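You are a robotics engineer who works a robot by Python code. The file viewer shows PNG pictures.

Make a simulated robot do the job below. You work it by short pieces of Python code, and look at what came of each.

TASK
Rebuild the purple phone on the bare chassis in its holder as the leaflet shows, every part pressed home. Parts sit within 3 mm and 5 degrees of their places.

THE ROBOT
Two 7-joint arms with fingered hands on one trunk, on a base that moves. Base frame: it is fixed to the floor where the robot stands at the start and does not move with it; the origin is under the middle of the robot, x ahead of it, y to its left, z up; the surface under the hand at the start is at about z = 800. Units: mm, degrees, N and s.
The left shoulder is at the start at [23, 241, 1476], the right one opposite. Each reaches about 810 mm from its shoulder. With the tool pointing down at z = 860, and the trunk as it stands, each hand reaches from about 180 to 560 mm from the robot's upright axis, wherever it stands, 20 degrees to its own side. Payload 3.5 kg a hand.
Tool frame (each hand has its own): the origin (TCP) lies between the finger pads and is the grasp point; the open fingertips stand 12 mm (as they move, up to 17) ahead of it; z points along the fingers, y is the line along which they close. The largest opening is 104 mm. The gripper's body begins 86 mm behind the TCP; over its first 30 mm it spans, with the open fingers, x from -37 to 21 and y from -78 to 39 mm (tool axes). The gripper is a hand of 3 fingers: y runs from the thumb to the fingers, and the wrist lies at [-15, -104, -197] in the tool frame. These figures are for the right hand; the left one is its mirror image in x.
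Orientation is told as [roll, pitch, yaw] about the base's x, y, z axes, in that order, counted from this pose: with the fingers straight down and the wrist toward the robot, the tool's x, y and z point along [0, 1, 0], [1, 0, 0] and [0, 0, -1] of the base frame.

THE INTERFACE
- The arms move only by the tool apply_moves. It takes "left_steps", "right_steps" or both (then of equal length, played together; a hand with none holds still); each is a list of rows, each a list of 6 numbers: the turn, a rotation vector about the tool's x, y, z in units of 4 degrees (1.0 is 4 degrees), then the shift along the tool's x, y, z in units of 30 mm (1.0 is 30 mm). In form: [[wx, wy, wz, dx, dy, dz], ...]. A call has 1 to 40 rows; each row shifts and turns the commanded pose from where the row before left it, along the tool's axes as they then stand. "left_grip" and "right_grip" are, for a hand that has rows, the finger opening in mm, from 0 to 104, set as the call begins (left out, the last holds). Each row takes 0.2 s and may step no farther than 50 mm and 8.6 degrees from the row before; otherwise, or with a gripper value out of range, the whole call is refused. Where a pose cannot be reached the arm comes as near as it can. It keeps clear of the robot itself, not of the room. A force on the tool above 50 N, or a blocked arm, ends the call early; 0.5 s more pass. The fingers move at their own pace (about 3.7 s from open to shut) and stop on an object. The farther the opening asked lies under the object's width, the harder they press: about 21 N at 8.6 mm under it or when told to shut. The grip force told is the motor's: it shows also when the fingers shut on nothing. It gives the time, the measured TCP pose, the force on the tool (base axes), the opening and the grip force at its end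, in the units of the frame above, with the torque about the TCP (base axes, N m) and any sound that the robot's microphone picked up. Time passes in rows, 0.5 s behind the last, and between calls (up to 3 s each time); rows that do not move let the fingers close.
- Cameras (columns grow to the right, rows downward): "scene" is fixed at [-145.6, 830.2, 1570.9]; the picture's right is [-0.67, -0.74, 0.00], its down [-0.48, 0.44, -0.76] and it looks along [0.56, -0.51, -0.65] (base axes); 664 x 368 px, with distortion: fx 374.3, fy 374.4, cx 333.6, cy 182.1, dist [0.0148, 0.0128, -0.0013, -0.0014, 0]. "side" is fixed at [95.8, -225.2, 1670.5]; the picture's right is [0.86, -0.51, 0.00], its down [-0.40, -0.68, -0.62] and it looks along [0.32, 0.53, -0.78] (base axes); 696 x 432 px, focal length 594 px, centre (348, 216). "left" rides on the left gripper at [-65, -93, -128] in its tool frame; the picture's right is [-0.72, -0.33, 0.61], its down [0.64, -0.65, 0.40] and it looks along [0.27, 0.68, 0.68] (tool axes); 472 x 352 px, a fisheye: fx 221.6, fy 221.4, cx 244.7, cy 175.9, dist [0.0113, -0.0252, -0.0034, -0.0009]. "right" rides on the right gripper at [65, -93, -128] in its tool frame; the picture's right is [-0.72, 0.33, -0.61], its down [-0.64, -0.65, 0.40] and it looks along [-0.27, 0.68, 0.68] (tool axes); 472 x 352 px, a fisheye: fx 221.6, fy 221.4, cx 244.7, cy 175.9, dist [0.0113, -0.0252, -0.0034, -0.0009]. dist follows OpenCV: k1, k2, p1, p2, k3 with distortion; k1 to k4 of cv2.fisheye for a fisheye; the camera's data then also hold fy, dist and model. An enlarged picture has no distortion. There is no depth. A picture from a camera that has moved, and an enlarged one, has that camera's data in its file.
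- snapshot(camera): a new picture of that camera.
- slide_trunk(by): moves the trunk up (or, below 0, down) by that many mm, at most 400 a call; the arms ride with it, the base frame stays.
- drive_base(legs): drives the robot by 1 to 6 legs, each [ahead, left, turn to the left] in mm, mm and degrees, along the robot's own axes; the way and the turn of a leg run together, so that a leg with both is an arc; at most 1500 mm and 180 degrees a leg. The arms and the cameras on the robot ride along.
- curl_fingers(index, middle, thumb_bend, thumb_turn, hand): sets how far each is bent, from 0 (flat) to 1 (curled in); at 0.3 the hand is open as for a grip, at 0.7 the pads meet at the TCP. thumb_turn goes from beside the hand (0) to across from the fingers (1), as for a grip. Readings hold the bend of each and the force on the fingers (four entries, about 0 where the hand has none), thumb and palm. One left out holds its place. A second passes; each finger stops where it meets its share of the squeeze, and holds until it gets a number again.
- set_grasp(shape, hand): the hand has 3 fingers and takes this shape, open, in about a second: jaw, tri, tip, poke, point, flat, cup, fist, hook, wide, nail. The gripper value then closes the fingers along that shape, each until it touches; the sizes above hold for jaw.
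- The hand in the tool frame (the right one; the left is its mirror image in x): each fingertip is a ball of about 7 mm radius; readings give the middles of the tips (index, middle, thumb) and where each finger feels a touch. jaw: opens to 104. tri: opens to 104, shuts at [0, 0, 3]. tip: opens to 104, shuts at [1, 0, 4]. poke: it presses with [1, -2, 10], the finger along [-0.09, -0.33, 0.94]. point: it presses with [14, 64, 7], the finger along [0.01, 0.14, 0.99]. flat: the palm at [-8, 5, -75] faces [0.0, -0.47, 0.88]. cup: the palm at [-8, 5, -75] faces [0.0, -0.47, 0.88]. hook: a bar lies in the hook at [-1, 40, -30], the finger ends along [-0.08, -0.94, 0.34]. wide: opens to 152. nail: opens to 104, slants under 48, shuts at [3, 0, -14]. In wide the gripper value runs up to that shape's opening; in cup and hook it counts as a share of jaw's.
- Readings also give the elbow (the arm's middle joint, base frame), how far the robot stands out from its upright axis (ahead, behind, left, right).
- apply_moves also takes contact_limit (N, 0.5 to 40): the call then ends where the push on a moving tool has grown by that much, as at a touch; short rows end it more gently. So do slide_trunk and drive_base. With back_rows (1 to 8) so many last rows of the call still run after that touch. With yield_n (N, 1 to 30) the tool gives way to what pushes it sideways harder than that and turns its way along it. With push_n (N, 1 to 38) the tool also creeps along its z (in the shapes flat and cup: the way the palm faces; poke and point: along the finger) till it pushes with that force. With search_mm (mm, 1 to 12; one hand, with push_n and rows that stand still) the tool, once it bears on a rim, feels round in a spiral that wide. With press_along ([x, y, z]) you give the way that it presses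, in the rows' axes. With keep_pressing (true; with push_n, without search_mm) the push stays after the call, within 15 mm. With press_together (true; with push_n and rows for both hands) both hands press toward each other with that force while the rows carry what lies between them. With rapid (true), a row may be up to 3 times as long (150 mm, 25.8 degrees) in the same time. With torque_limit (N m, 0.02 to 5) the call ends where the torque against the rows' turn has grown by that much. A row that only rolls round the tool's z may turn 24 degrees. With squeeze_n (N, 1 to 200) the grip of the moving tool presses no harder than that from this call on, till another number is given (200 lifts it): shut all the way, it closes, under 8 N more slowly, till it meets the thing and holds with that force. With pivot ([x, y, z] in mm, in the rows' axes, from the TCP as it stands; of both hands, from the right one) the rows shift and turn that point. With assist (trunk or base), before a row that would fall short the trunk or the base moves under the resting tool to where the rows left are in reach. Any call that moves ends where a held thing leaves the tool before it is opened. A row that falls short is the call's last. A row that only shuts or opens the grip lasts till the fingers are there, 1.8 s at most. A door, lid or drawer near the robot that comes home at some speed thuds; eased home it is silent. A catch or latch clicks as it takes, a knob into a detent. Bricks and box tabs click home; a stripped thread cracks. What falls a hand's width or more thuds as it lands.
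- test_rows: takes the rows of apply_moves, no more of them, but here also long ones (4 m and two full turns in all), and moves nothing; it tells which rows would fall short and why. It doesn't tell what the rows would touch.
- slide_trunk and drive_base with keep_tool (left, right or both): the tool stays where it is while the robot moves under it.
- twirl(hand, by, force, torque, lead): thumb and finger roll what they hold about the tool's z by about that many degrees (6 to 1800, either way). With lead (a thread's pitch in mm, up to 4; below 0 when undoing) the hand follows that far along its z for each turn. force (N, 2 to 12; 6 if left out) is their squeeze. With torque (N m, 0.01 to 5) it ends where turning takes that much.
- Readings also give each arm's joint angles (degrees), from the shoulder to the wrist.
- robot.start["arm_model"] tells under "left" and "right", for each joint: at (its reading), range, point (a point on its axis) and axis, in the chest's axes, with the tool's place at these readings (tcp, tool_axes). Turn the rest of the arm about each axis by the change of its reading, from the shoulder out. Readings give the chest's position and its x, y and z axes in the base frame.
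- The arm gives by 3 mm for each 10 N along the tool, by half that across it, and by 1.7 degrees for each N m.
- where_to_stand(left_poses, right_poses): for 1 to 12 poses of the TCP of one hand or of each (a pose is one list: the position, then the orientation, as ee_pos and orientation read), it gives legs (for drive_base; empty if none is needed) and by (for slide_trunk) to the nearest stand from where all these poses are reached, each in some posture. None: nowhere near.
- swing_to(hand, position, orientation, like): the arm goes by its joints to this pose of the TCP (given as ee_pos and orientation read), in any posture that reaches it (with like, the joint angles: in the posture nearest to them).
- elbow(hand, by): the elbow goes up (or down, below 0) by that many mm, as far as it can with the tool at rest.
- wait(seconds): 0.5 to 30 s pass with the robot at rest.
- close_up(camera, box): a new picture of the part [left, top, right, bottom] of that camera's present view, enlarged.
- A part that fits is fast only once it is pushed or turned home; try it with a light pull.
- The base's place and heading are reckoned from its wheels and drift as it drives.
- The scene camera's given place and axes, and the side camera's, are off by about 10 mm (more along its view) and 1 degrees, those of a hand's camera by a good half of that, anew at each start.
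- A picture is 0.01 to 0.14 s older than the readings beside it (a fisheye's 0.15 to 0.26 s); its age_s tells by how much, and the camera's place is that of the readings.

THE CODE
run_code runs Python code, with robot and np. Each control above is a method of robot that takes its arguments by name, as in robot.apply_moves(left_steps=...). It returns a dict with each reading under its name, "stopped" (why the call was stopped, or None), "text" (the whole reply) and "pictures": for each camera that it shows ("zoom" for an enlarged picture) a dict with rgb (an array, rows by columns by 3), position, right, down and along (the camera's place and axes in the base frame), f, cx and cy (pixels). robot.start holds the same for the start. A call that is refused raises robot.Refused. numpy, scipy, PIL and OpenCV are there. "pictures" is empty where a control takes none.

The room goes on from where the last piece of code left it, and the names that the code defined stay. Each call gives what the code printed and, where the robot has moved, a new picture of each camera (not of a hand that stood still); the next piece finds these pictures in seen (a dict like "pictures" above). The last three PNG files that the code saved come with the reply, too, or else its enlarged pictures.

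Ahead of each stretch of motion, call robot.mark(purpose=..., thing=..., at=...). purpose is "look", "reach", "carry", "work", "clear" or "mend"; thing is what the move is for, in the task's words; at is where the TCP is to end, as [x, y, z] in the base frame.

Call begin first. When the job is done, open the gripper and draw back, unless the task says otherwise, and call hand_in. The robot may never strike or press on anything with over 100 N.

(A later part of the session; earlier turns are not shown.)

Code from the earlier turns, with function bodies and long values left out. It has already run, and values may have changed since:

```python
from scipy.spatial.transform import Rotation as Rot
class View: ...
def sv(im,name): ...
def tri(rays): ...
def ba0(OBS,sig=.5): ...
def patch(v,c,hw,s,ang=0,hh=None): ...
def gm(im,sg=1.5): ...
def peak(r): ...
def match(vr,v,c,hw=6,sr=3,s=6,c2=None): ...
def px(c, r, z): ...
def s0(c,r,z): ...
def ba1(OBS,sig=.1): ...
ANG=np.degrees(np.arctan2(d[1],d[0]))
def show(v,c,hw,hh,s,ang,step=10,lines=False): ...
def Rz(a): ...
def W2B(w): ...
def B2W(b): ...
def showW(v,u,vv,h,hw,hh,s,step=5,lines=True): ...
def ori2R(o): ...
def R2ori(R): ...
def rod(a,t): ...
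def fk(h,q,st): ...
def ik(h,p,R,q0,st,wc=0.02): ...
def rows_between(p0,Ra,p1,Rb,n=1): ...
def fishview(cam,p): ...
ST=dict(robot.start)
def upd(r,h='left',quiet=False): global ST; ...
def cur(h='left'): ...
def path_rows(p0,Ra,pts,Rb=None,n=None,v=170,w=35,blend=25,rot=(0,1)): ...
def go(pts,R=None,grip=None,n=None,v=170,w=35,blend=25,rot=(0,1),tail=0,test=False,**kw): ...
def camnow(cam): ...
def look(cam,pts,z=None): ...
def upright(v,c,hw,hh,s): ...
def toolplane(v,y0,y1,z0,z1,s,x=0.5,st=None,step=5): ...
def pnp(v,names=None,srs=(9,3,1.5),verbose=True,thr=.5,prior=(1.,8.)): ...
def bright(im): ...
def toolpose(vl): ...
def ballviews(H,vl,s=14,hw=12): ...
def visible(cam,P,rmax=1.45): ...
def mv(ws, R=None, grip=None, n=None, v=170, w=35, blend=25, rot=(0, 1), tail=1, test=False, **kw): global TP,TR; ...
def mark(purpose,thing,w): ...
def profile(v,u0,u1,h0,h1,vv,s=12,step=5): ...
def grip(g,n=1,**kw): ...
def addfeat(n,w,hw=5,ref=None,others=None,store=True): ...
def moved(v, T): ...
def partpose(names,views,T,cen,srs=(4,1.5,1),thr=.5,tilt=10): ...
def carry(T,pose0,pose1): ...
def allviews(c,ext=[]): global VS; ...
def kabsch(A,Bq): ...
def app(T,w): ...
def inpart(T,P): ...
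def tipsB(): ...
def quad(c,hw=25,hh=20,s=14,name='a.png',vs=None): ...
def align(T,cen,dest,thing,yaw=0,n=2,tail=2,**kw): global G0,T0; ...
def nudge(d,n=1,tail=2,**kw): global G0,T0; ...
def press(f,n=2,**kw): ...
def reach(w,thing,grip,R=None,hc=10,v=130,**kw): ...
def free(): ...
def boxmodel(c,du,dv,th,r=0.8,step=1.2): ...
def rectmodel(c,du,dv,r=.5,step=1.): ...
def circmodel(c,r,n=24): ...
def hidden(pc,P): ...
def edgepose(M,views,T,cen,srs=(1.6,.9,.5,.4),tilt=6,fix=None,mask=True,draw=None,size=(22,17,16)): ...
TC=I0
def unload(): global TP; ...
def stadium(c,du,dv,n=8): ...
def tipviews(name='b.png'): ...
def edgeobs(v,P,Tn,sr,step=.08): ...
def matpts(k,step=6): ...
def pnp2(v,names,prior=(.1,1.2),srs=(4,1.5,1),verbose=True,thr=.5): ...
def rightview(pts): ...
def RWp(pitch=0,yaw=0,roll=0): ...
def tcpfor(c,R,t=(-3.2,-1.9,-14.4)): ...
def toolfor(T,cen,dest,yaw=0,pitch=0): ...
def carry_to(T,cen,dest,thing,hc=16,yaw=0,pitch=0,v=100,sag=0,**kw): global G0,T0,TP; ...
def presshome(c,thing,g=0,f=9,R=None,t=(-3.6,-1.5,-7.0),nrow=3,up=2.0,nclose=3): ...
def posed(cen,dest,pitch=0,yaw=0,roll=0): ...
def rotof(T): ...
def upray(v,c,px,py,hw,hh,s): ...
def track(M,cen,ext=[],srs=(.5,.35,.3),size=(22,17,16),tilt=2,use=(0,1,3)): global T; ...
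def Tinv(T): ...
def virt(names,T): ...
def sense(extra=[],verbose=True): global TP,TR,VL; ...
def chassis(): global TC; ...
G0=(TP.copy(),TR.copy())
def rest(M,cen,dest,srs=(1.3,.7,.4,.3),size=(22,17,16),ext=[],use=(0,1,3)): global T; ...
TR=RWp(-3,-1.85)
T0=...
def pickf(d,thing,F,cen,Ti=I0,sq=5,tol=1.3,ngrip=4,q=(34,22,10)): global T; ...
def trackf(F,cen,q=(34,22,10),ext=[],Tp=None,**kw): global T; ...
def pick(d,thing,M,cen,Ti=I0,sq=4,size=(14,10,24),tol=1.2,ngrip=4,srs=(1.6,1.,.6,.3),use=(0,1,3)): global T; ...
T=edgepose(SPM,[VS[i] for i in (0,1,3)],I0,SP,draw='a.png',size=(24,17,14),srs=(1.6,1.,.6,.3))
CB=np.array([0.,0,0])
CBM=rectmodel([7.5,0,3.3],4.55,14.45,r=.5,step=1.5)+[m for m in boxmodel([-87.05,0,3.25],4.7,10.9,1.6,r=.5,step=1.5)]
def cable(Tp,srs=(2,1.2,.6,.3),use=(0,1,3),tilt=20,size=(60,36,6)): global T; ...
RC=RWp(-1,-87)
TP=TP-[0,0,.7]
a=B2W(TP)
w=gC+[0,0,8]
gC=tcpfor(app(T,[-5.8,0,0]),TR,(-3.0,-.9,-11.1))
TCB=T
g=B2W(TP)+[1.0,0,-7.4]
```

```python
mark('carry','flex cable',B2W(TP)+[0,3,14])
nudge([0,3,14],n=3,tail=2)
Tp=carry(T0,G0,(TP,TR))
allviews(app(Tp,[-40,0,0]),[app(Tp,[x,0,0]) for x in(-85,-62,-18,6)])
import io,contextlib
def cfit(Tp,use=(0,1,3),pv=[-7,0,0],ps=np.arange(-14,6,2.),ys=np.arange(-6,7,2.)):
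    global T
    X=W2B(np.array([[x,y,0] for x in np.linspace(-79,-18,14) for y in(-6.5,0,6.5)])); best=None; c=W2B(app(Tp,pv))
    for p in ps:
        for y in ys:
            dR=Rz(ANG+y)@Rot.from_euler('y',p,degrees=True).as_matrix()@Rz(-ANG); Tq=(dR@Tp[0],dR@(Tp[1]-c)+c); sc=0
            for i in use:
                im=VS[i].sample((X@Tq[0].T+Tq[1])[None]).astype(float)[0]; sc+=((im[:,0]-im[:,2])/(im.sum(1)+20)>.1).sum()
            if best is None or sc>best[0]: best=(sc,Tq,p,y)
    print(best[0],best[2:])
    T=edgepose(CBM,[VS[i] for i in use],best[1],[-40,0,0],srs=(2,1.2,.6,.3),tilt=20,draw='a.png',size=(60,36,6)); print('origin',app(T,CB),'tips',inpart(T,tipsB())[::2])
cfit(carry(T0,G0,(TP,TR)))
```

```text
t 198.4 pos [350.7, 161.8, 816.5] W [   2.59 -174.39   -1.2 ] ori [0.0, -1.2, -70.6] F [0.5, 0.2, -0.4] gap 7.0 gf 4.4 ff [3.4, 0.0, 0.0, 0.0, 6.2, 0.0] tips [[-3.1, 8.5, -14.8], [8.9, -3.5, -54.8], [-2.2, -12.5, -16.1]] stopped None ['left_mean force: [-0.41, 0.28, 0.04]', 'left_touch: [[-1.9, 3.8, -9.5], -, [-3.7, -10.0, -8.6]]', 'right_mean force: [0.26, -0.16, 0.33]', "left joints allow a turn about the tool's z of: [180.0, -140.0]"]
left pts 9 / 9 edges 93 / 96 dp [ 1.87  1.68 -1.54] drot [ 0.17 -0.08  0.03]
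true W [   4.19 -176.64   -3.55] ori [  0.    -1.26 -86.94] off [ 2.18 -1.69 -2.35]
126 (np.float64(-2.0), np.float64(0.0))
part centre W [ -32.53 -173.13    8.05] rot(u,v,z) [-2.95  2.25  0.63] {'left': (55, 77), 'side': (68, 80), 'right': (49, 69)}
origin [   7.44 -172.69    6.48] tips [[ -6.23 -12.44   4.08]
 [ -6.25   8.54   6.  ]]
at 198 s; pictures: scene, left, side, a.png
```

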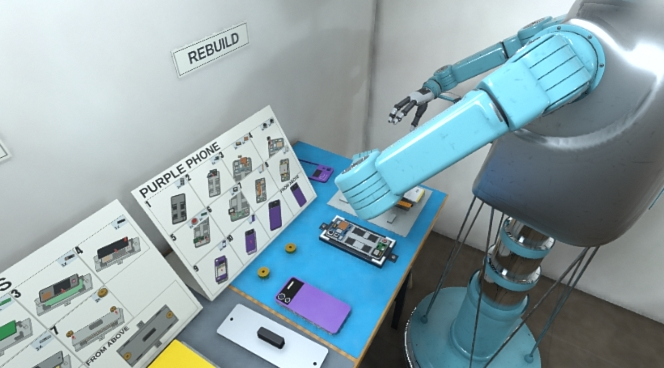

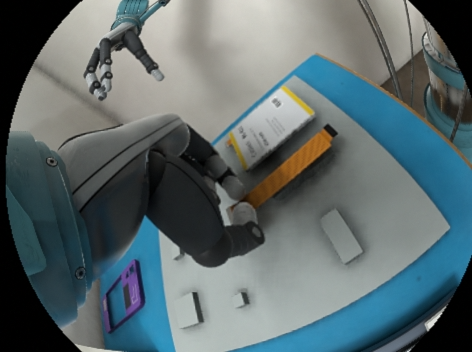

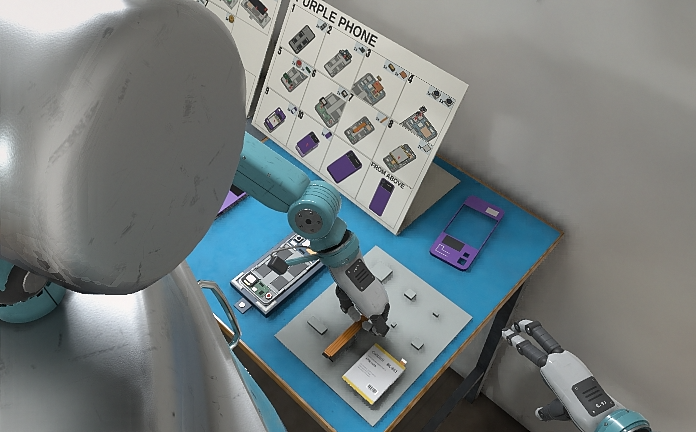

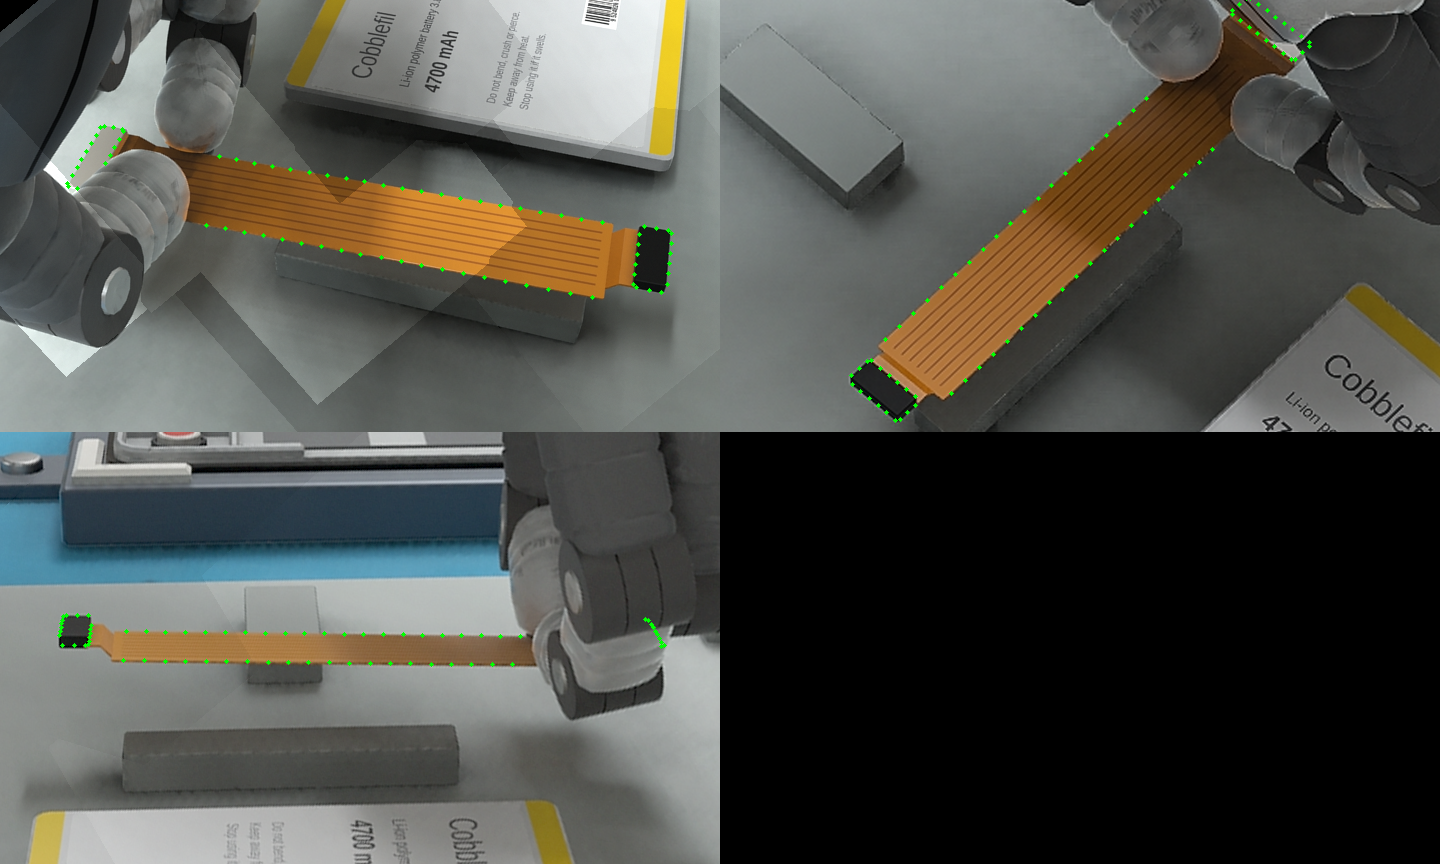

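```python
CBS=[28.95,-.3,1.3]
seat=app(TC,CBS)
carry_to(T,CB,seat+[0,0,7.5],'flex cable',hc=12,v=110)
if ST['stopped'] is None:
    chassis(); seat=app(TC,CBS)
    Tp=carry(T0,G0,(TP,TR)); allviews(app(Tp,[-40,0,0]),[app(Tp,[x,0,0]) for x in(-85,-62,-18,6)])
    cfit(carry(T0,G0,(TP,TR)),ps=[-2,0,2],ys=[-2,0,2])
    print('silver',app(T,[7.5,0,0])-app(TC,[36.45,-.3,1.3]),'black',app(T,[-87.05,0,0])-app(TC,[-58.1,-.3,1.3]))
```

```text
t 201.3 pos [324.1, 332.9, 817.2] W [26.05 -2.83 -0.5 ] ori [2.3, 1.7, -71.1] F [-0.1, 0.6, 0.3] gap 7.0 gf 4.1 ff [3.6, 0.1, 0.1, 0.1, 6.5, 0.0] tips [[-3.1, 8.5, -14.8], [8.9, -3.5, -54.8], [-2.2, -12.5, -16.1]] stopped None ['left_mean force: [-0.12, 0.21, -0.08]', 'left_touch: [[-2.1, 3.8, -9.1], -, [-4.3, -10.1, -9.6]]', 'right_mean force: [0.32, -0.02, -0.24]', "left joints allow a turn about the tool's z of: [190.0, -10.0]"]
part centre W [ 0.12 -0.18 -0.19] rot(u,v,z) [ 0.01 -0.   -0.06] {'side': [9, 9], 'scene': [8, 8], 'left': [0, 0], 'right': [10, 10]}
left pts 17 / 19 edges 25 / 25 dp [3.05 0.77 0.95] drot [ 0.16 -0.14  0.05]
true W [28.29 -5.71 -1.13] ori [  2.23   1.9  -87.49] off [ 2.98 -2.11 -0.63]
116 (-2, 0)
part centre W [-8.72 -3.1   8.38] rot(u,v,z) [-0.09 -0.28  0.21] {'left': (69, 76), 'side': (63, 81), 'right': (57, 70)}
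origin [31.28 -2.95  8.57] tips [[ -6.28 -11.87   4.69]
 [ -6.26   9.08   6.75]]
silver [ 2.21 -2.41  7.49] black [ 2.21 -2.85  7.04]
at 201 s; pictures: scene, left, side, a.png
```

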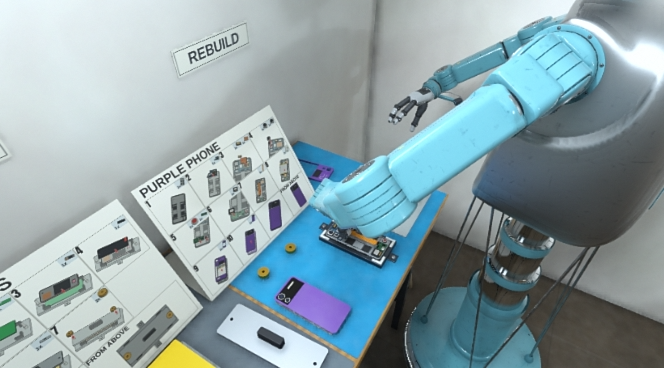

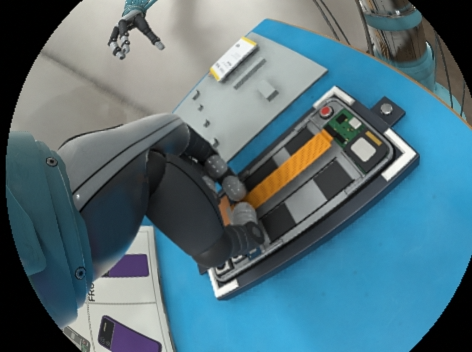

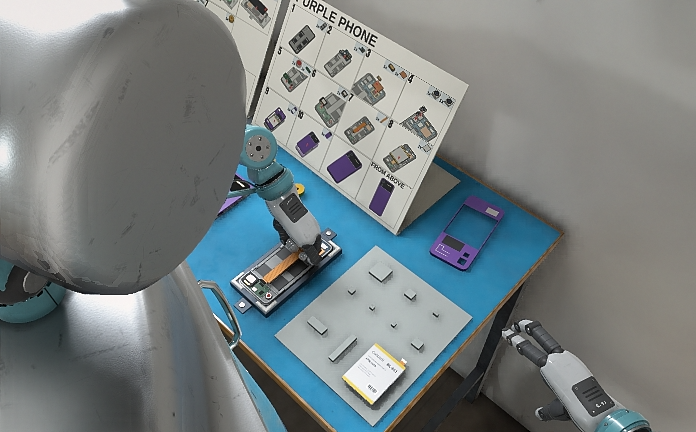

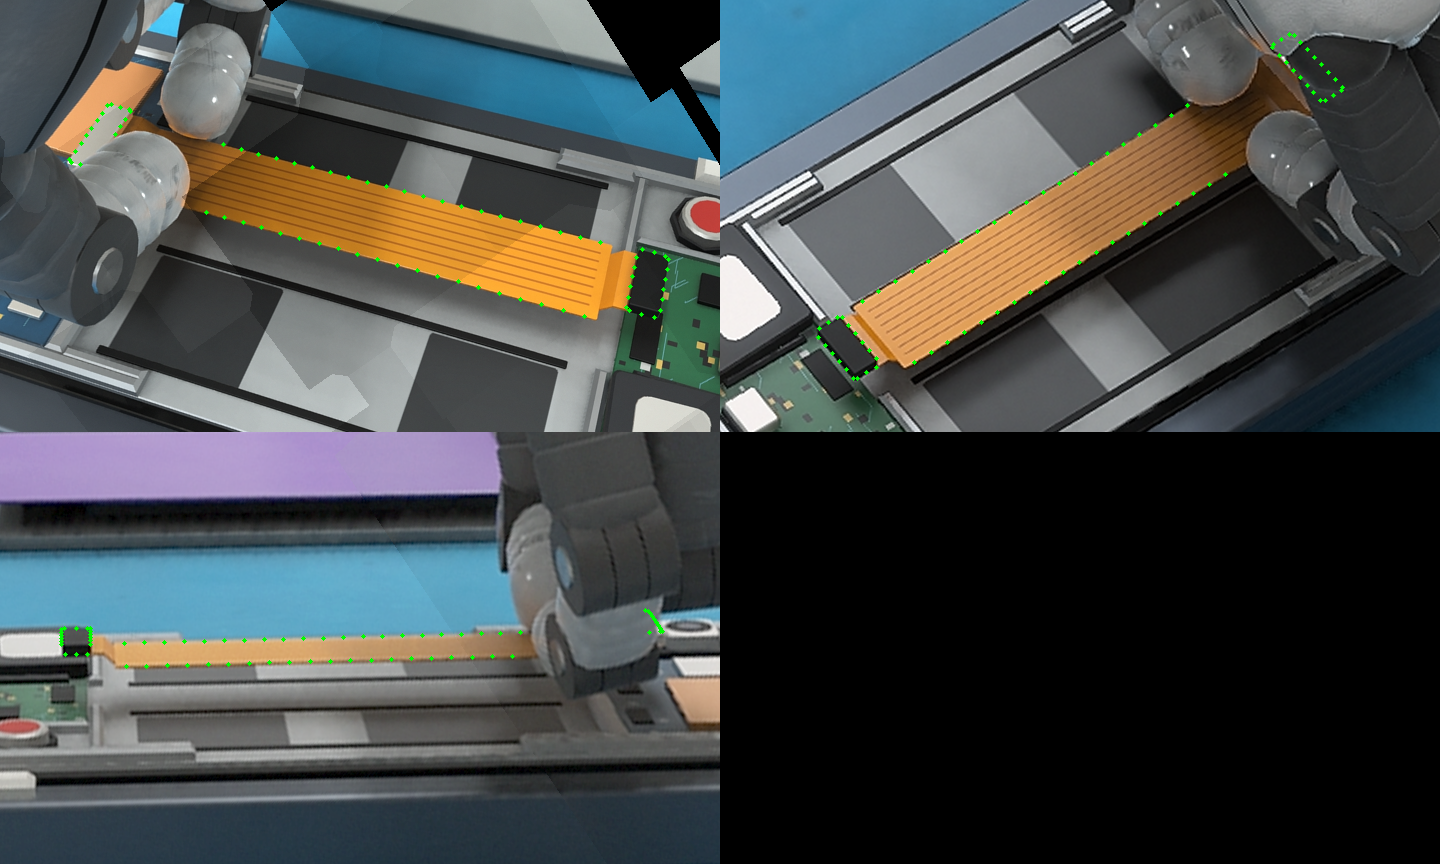

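```python
def ctrack(Tp=None,**kw):
    chassis()
    T1=Tp or carry(T0,G0,(TP,TR)); allviews(app(T1,[-40,0,0]),[app(T1,[x,0,0]) for x in(-85,-62,-18,6)])
    cfit(Tp or carry(T0,G0,(TP,TR)),ps=[0],ys=[0],**kw)
    e=app(T,[7.5,0,0])-app(TC,[36.45,-.3,1.3]),app(T,[-87.05,0,0])-app(TC,[-58.1,-.3,1.3]); print('silver',e[0],'black',e[1]); return e
d=np.array([-2.0,2.3,-5.0]); mark('carry','flex cable',B2W(TP)+d)
nudge(d,n=2); e=ctrack()
```

```text
t 202.2 pos [323.8, 335.8, 812.1] W [26.59  0.03 -5.6 ] ori [2.3, 1.8, -71.1] F [0.7, -0.1, 0.4] gap 7.0 gf 4.2 ff [3.7, 0.1, 0.0, 0.1, 6.5, 0.0] tips [[-3.1, 8.5, -14.8], [8.9, -3.5, -54.8], [-2.2, -12.5, -16.1]] stopped None ['left_mean force: [0.04, -0.09, 0.02]', 'left_touch: [[-2.4, 3.6, -8.8], -, [-3.7, -9.5, -9.9]]', 'right_mean force: [-0.05, 0.11, 0.02]', "left joints allow a turn about the tool's z of: [190.0, -10.0]"]
part centre W [ 0.09 -0.18 -0.14] rot(u,v,z) [ 0.01 -0.   -0.06] {'side': [9, 9], 'scene': [7, 9], 'left': [0, 0], 'right': [5, 6]}
left pts 14 / 18 edges 11 / 11 dp [3.26 0.88 0.32] drot [ 0.23 -0.01 -0.08]
true W [27.4  -2.47 -5.23] ori [  2.25   2.02 -87.52] off [ 1.49 -2.17  0.37]
126 (0, 0)
part centre W [-9.6   0.05  4.24] rot(u,v,z) [-0.17 -0.29  0.18] {'left': (69, 76), 'side': (60, 81), 'right': (53, 69)}
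origin [30.4   0.18  4.44] tips [[ -6.3  -11.81   4.68]
 [ -6.29   9.14   6.82]]
silver [1.36 0.73 3.32] black [1.36 0.32 2.85]
at 202 s; pictures: scene, left, side, a.png
```

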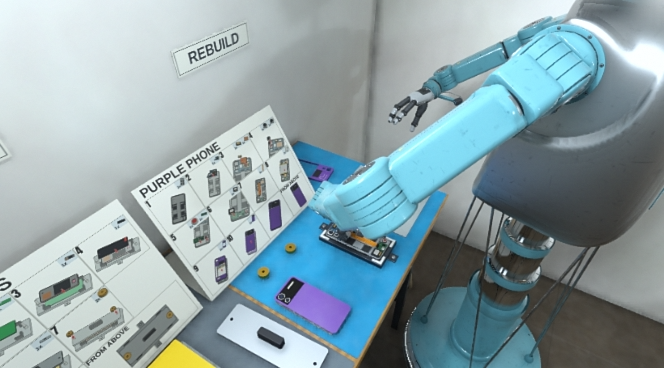

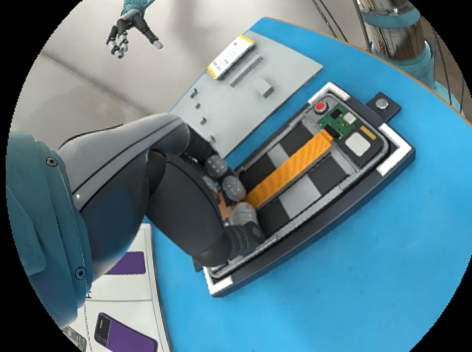

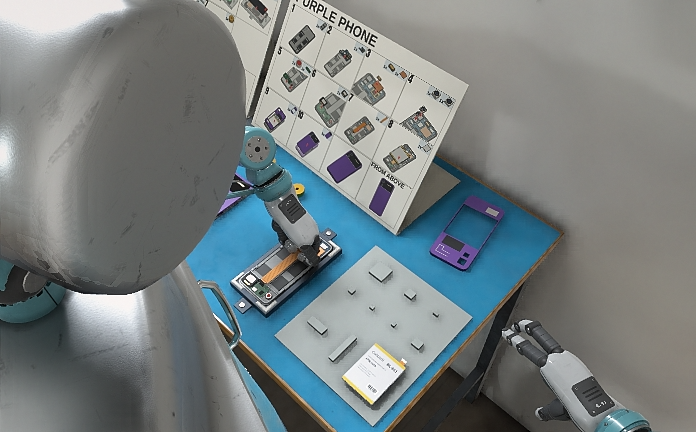

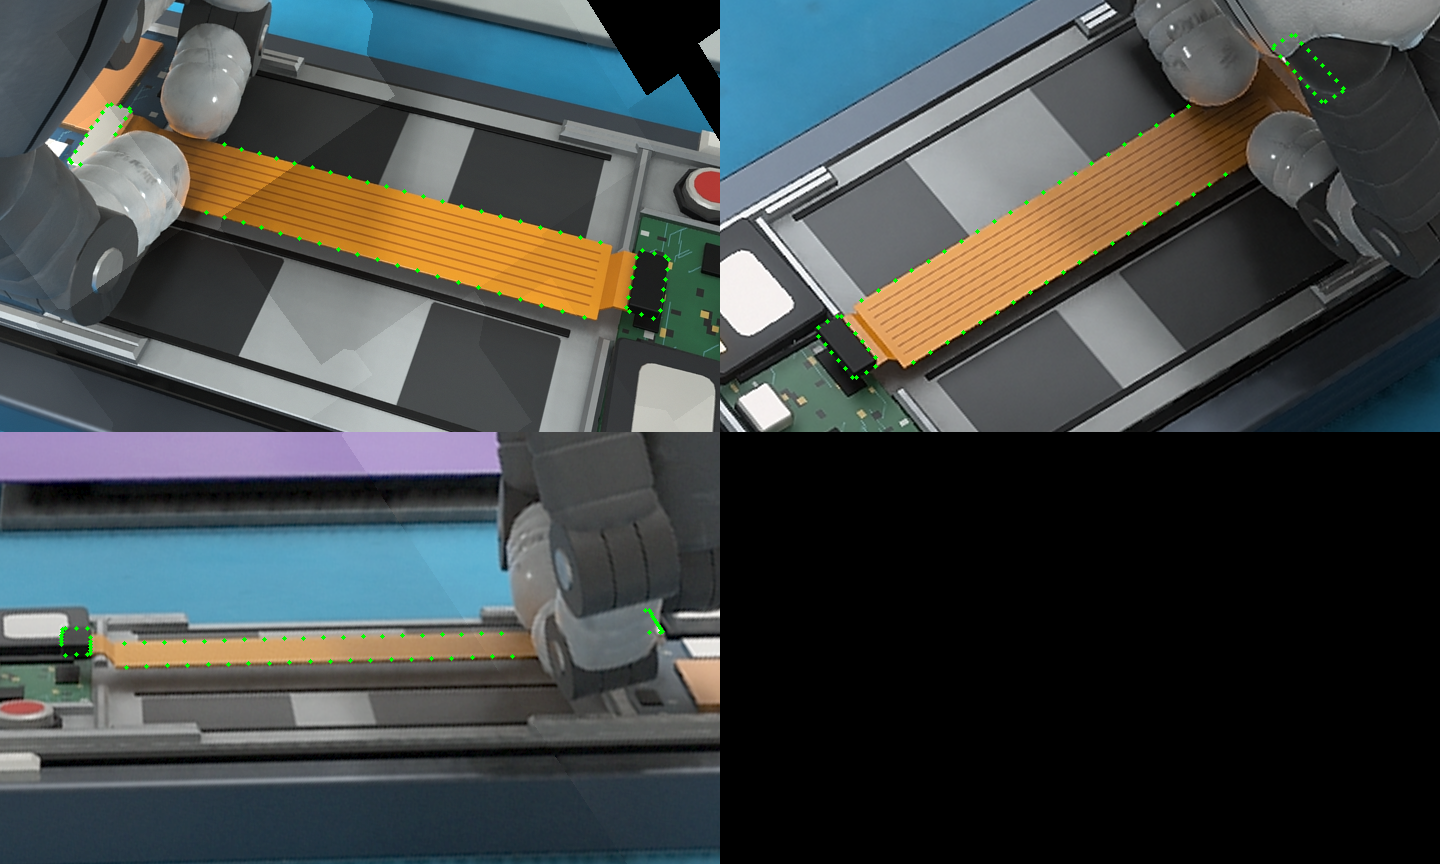

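```python
nudge([-1.2,-.3,-1.2],n=1); e=ctrack()
```

```text
t 202.9 pos [322.6, 336.2, 812.8] W [25.55  0.76 -4.9 ] ori [2.3, 1.8, -71.1] F [-1.1, 0.1, -0.5] gap 7.0 gf 3.9 ff [3.6, 0.0, 0.0, 0.0, 6.5, 0.0] tips [[-3.1, 8.5, -14.8], [8.9, -3.5, -54.8], [-2.2, -12.5, -16.1]] stopped None ['left_mean force: [0.21, 0.57, 0.2]', 'left_touch: [[-1.3, 3.6, -8.2], -, [-3.6, -9.3, -8.8]]', 'right_mean force: [-0.53, -0.21, 0.28]', "left joints allow a turn about the tool's z of: [190.0, -10.0]"]
part centre W [ 0.11 -0.17 -0.16] rot(u,v,z) [ 0.02 -0.   -0.07] {'side': [9, 9], 'scene': [7, 7], 'left': [0, 0], 'right': [8, 8]}
left pts 13 / 14 edges 12 / 12 dp [2.71 1.06 2.11] drot [ 0.2  -0.09 -0.01]
true W [26.42 -3.46 -5.69] ori [  2.28   1.95 -87.54] off [ 2.04 -3.79 -0.79]
126 (0, 0)
part centre W [-10.58  -0.65   4.01] rot(u,v,z) [-0.   -0.26  0.09] {'left': (70, 76), 'side': (60, 81), 'right': (60, 69)}
origin [29.42 -0.58  4.19] tips [[ -6.29 -12.01   4.51]
 [ -6.3    8.95   6.56]]
silver [ 0.36 -0.06  3.09] black [ 0.36 -0.32  2.66]
at 203 s; pictures: scene, side, a.png
```

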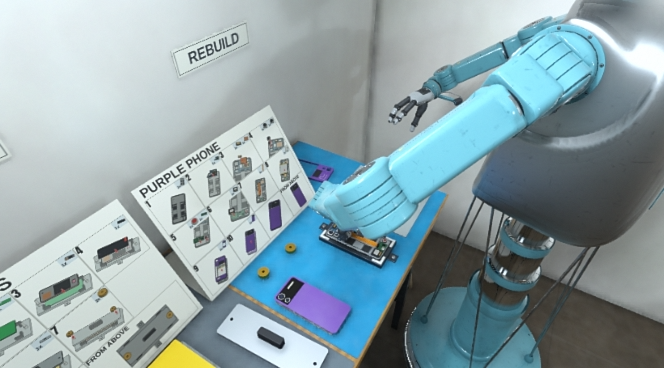

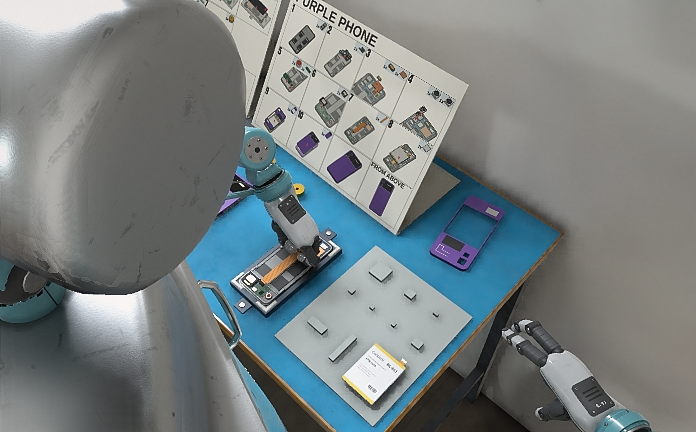

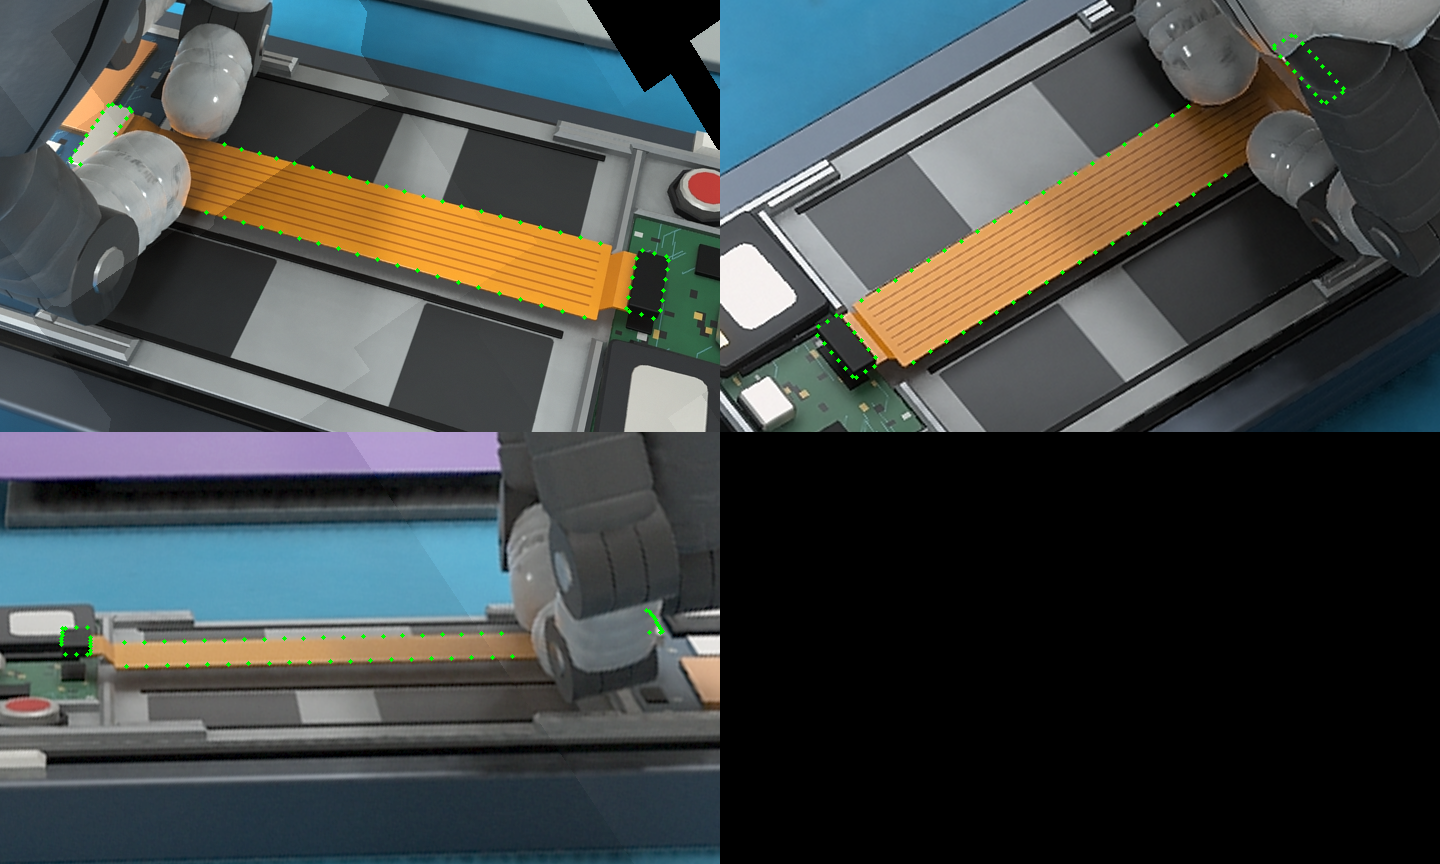

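```python
grip(23,1); e=ctrack(Tp=posed(CB,app(TC,CBS)))
```

```text
t 203.9 pos [322.6, 336.3, 812.8] W [25.58  0.85 -4.9 ] ori [2.3, 1.8, -71.1] F [0.4, 0.0, 0.5] gap 23.8 gf 0.0 ff [0.0, 0.1, 0.1, 0.1, 5.8, 0.1] tips [[-2.7, 19.4, -12.2], [8.6, -4.1, -47.6], [-3.0, -21.5, -13.6]] stopped None ['left_mean force: [0.0, -0.12, -0.38]', 'left_touch: [-, -, [-2.7, -18.5, -8.6]]', 'right_mean force: [0.12, -0.08, 0.08]', "left joints allow a turn about the tool's z of: [190.0, -10.0]"]
part centre W [ 0.11 -0.15 -0.21] rot(u,v,z) [ 0.02 -0.   -0.07] {'side': [10, 11], 'scene': [5, 5], 'left': [0, 0], 'right': [7, 7]}
left pts 14 / 15 edges 12 / 12 dp [2.79 1.13 2.05] drot [ 0.21 -0.03 -0.  ]
true W [26.46 -3.23 -5.85] ori [  2.23   1.98 -87.53] off [ 2.01 -3.65 -0.95]
44 (0, 0)
part centre W [-11.45  -1.     0.26] rot(u,v,z) [ 2.66 -0.01 -0.15] {'left': (35, 86), 'side': (61, 88), 'right': (51, 61)}
origin [28.55 -1.1   0.26] tips [[ -4.34 -21.79   6.31]
 [ -6.56  19.07   7.22]]
silver [-0.51 -0.63 -0.83] black [-0.51 -0.49 -0.84]
at 204 s; pictures: scene, left, side, a.png
```

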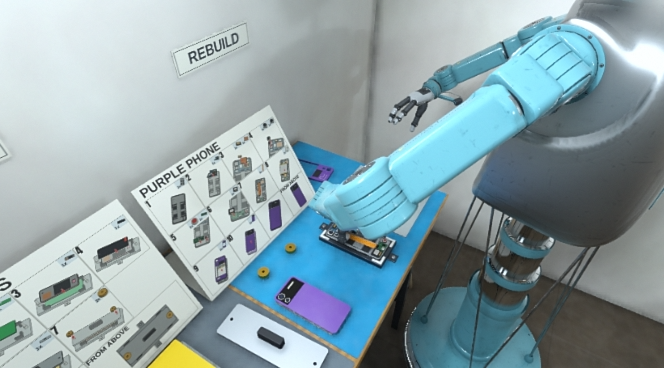

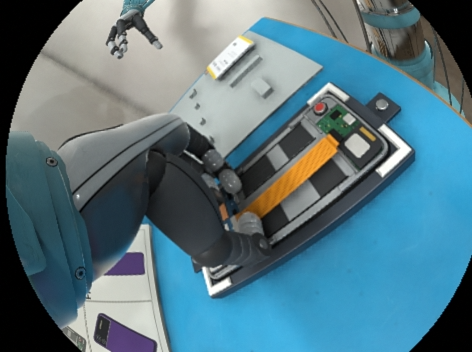

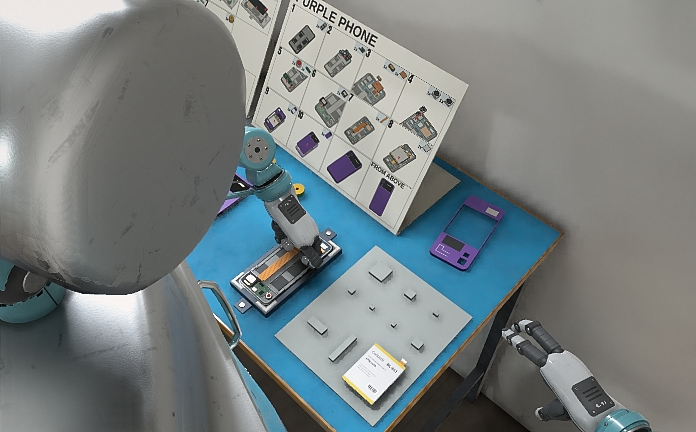

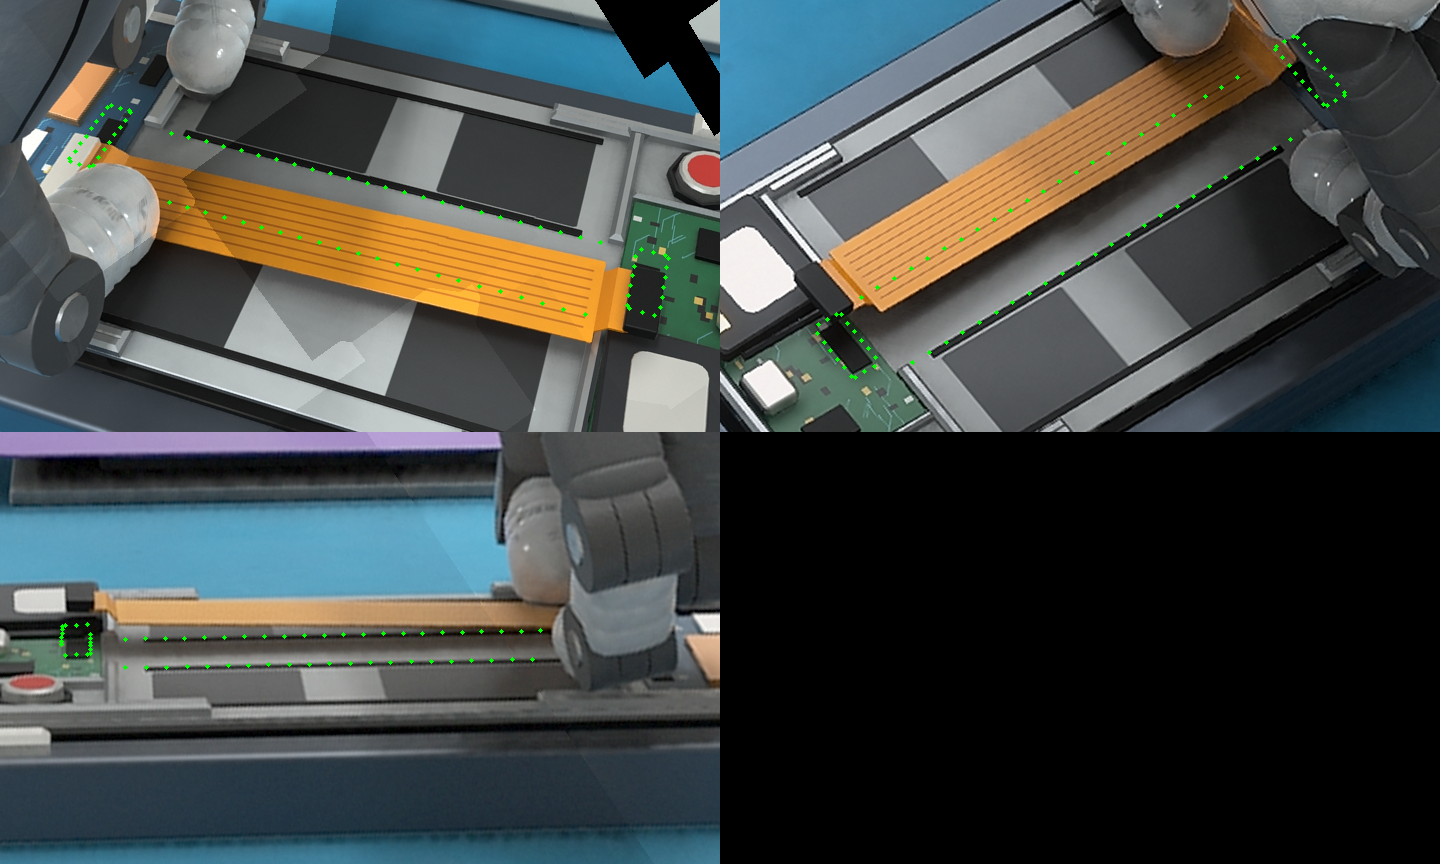

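```python
cfit(posed(CB,[29.4,8.3,3.6]),ps=[-2,0,2],ys=[-3,-1.5,0,1.5,3])
print('silver',app(T,[7.5,0,0])-app(TC,[36.45,-.3,1.3]),'black',app(T,[-87.05,0,0])-app(TC,[-58.1,-.3,1.3]))
quad(app(T,[-6,3,0]),26,18,13,'b.png')
print({k:v for k,v in ST.items() if k.startswith('left')})
```

```text
119 (0, 1.5)
part centre W [-10.8    7.65   4.2 ] rot(u,v,z) [0.24 1.91 1.  ] {'left': (68, 84), 'side': (57, 84), 'right': (55, 77)}
origin [29.17  8.34  2.86] tips [[ -5.66 -31.39   2.64]
 [ -7.15   9.43   5.22]]
silver [0.11 8.97 1.52] black [0.18 7.21 4.68]
{'left_ee_pos': [322.6, 336.3, 812.8], 'left_orientation': [2.3, 1.8, -71.1], 'left_force': [0.4, 0.0, 0.5], 'left_ft_torque': [0.01, -0.03, -0.01], 'left_finger_gap': 23.8, 'left_grip_force': 0.0, 'left_shape': 'nail', 'left_bend': [0.71, 0.93, 0.5, 1.0], 'left_finger forces': [0.0, 0.1, 0.1, 0.1, 5.8, 0.1], 'left_fingertips': [[-2.7, 19.4, -12.2], [8.6, -4.1, -47.6], [-3.0, -21.5, -13.6]], 'left_joint angles': [28.9, 67.6, -71.7, 90.9, 109.6, -29.1, -80.1], 'left_elbow': [104.4, 508.7, 1201.7], "left joints allow a turn about the tool's z of": [190.0, -10.0], 'left_mean force': [0.0, -0.12, -0.38], 'left_touch': [None, None, [-2.7, -18.5, -8.6]]}
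at 204 s; pictures: a.png, b.png
```

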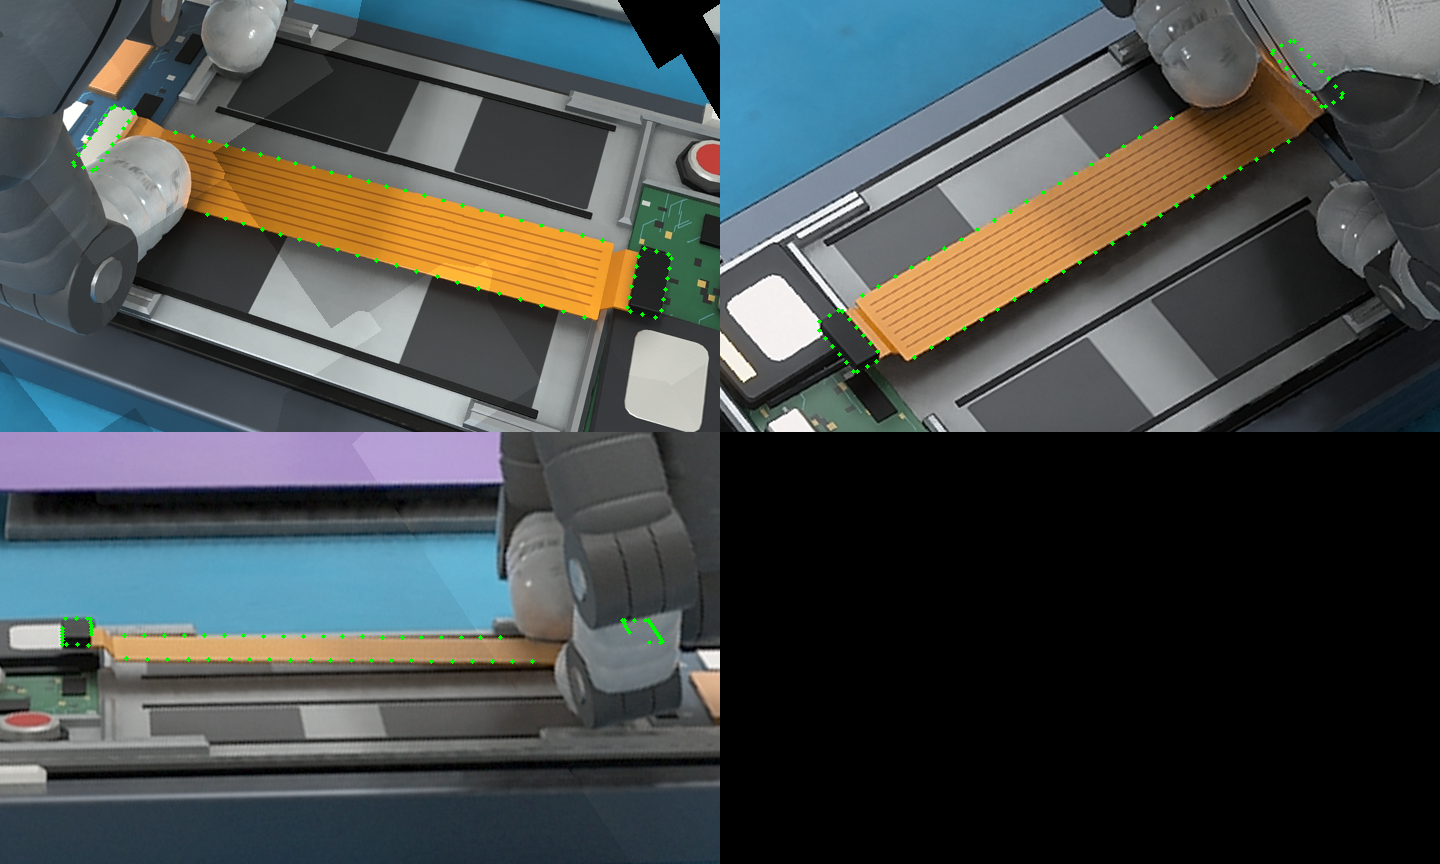

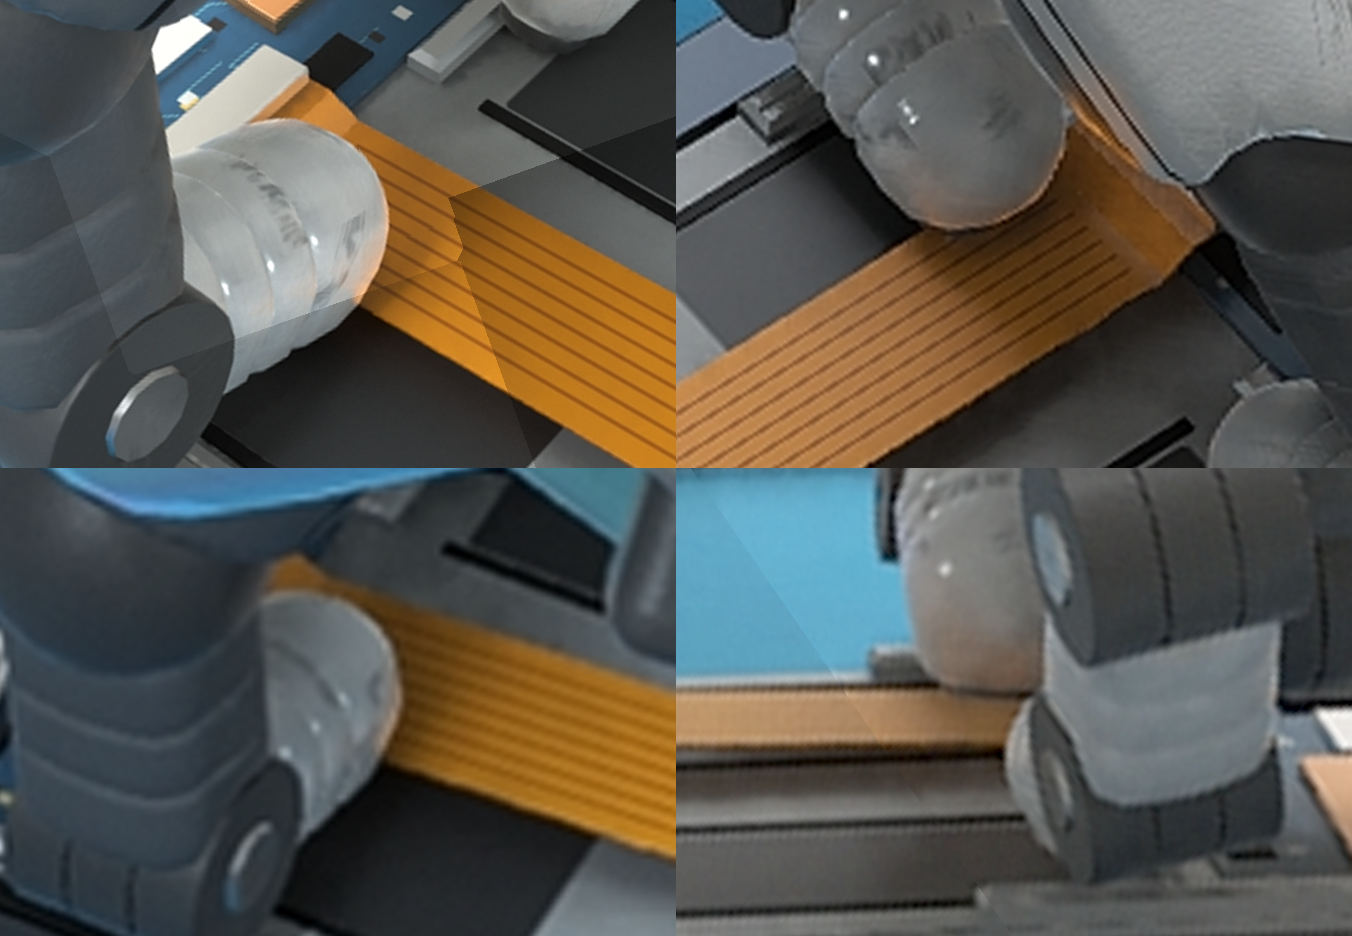

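```python
def goto(Td,thing,purpose='mend',n=3,tail=2,rot=(0,1),**kw):
    global G0,T0
    G0=(TP.copy(),TR.copy()); T0=T
    dR=Td[0]@T[0].T; p1=dR@(TP-T[1])+Td[1]; mark(purpose,thing,B2W(p1))
    return mv([B2W(p1)],dR@TR,n=n,tail=tail,rot=rot,**kw)
goto(posed(CB,[29.05,-.3,3.8],pitch=-1.3,roll=-5),'flex cable',n=4,rot=(.1,1),tail=3)
e=ctrack()
```

```text
t 205.6 pos [325.0, 326.9, 813.3] W [25.19 -8.84 -4.4 ] ori [5.2, -3.5, -71.9] F [-0.7, -0.6, 0.7] gap 22.7 gf 0.1 ff [0.0, 0.1, 0.0, 0.0, 6.3, 0.0] tips [[-2.7, 19.4, -12.2], [8.6, -4.1, -47.6], [-1.6, -19.1, -14.8]] stopped None ['left_mean force: [0.15, 0.12, -0.14]', 'left_touch: [-, -, [-3.0, -16.2, -8.0]]', 'right_mean force: [-0.09, -0.05, -0.15]', "left joints allow a turn about the tool's z of: [210.0, -90.0]"]
part centre W [ 0.26 -0.06 -0.22] rot(u,v,z) [ 0.02 -0.   -0.07] {'side': [12, 12], 'scene': [5, 5], 'left': [0, 0], 'right': [8, 8]}
left pts 13 / 15 edges 11 / 11 dp [2.25 0.14 0.86] drot [ 0.15 -0.17 -0.  ]
true W [ 26.14 -10.64  -4.16] ori [  5.16  -3.43 -88.27] off [ 1.43 -1.45  0.25]
92 (0, 0)
part centre W [-11.27   1.17   2.63] rot(u,v,z) [-5.82 -1.7   0.53] {'left': (40, 77), 'side': (39, 85), 'right': (49, 67)}
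origin [28.71  1.54  3.81] tips [[ -5.93 -31.25   2.1 ]
 [ -5.86   7.11   6.39]]
silver [-0.5   2.01  2.95] black [-0.45  1.02  0.16]
at 206 s; pictures: scene, left, side, a.png
```

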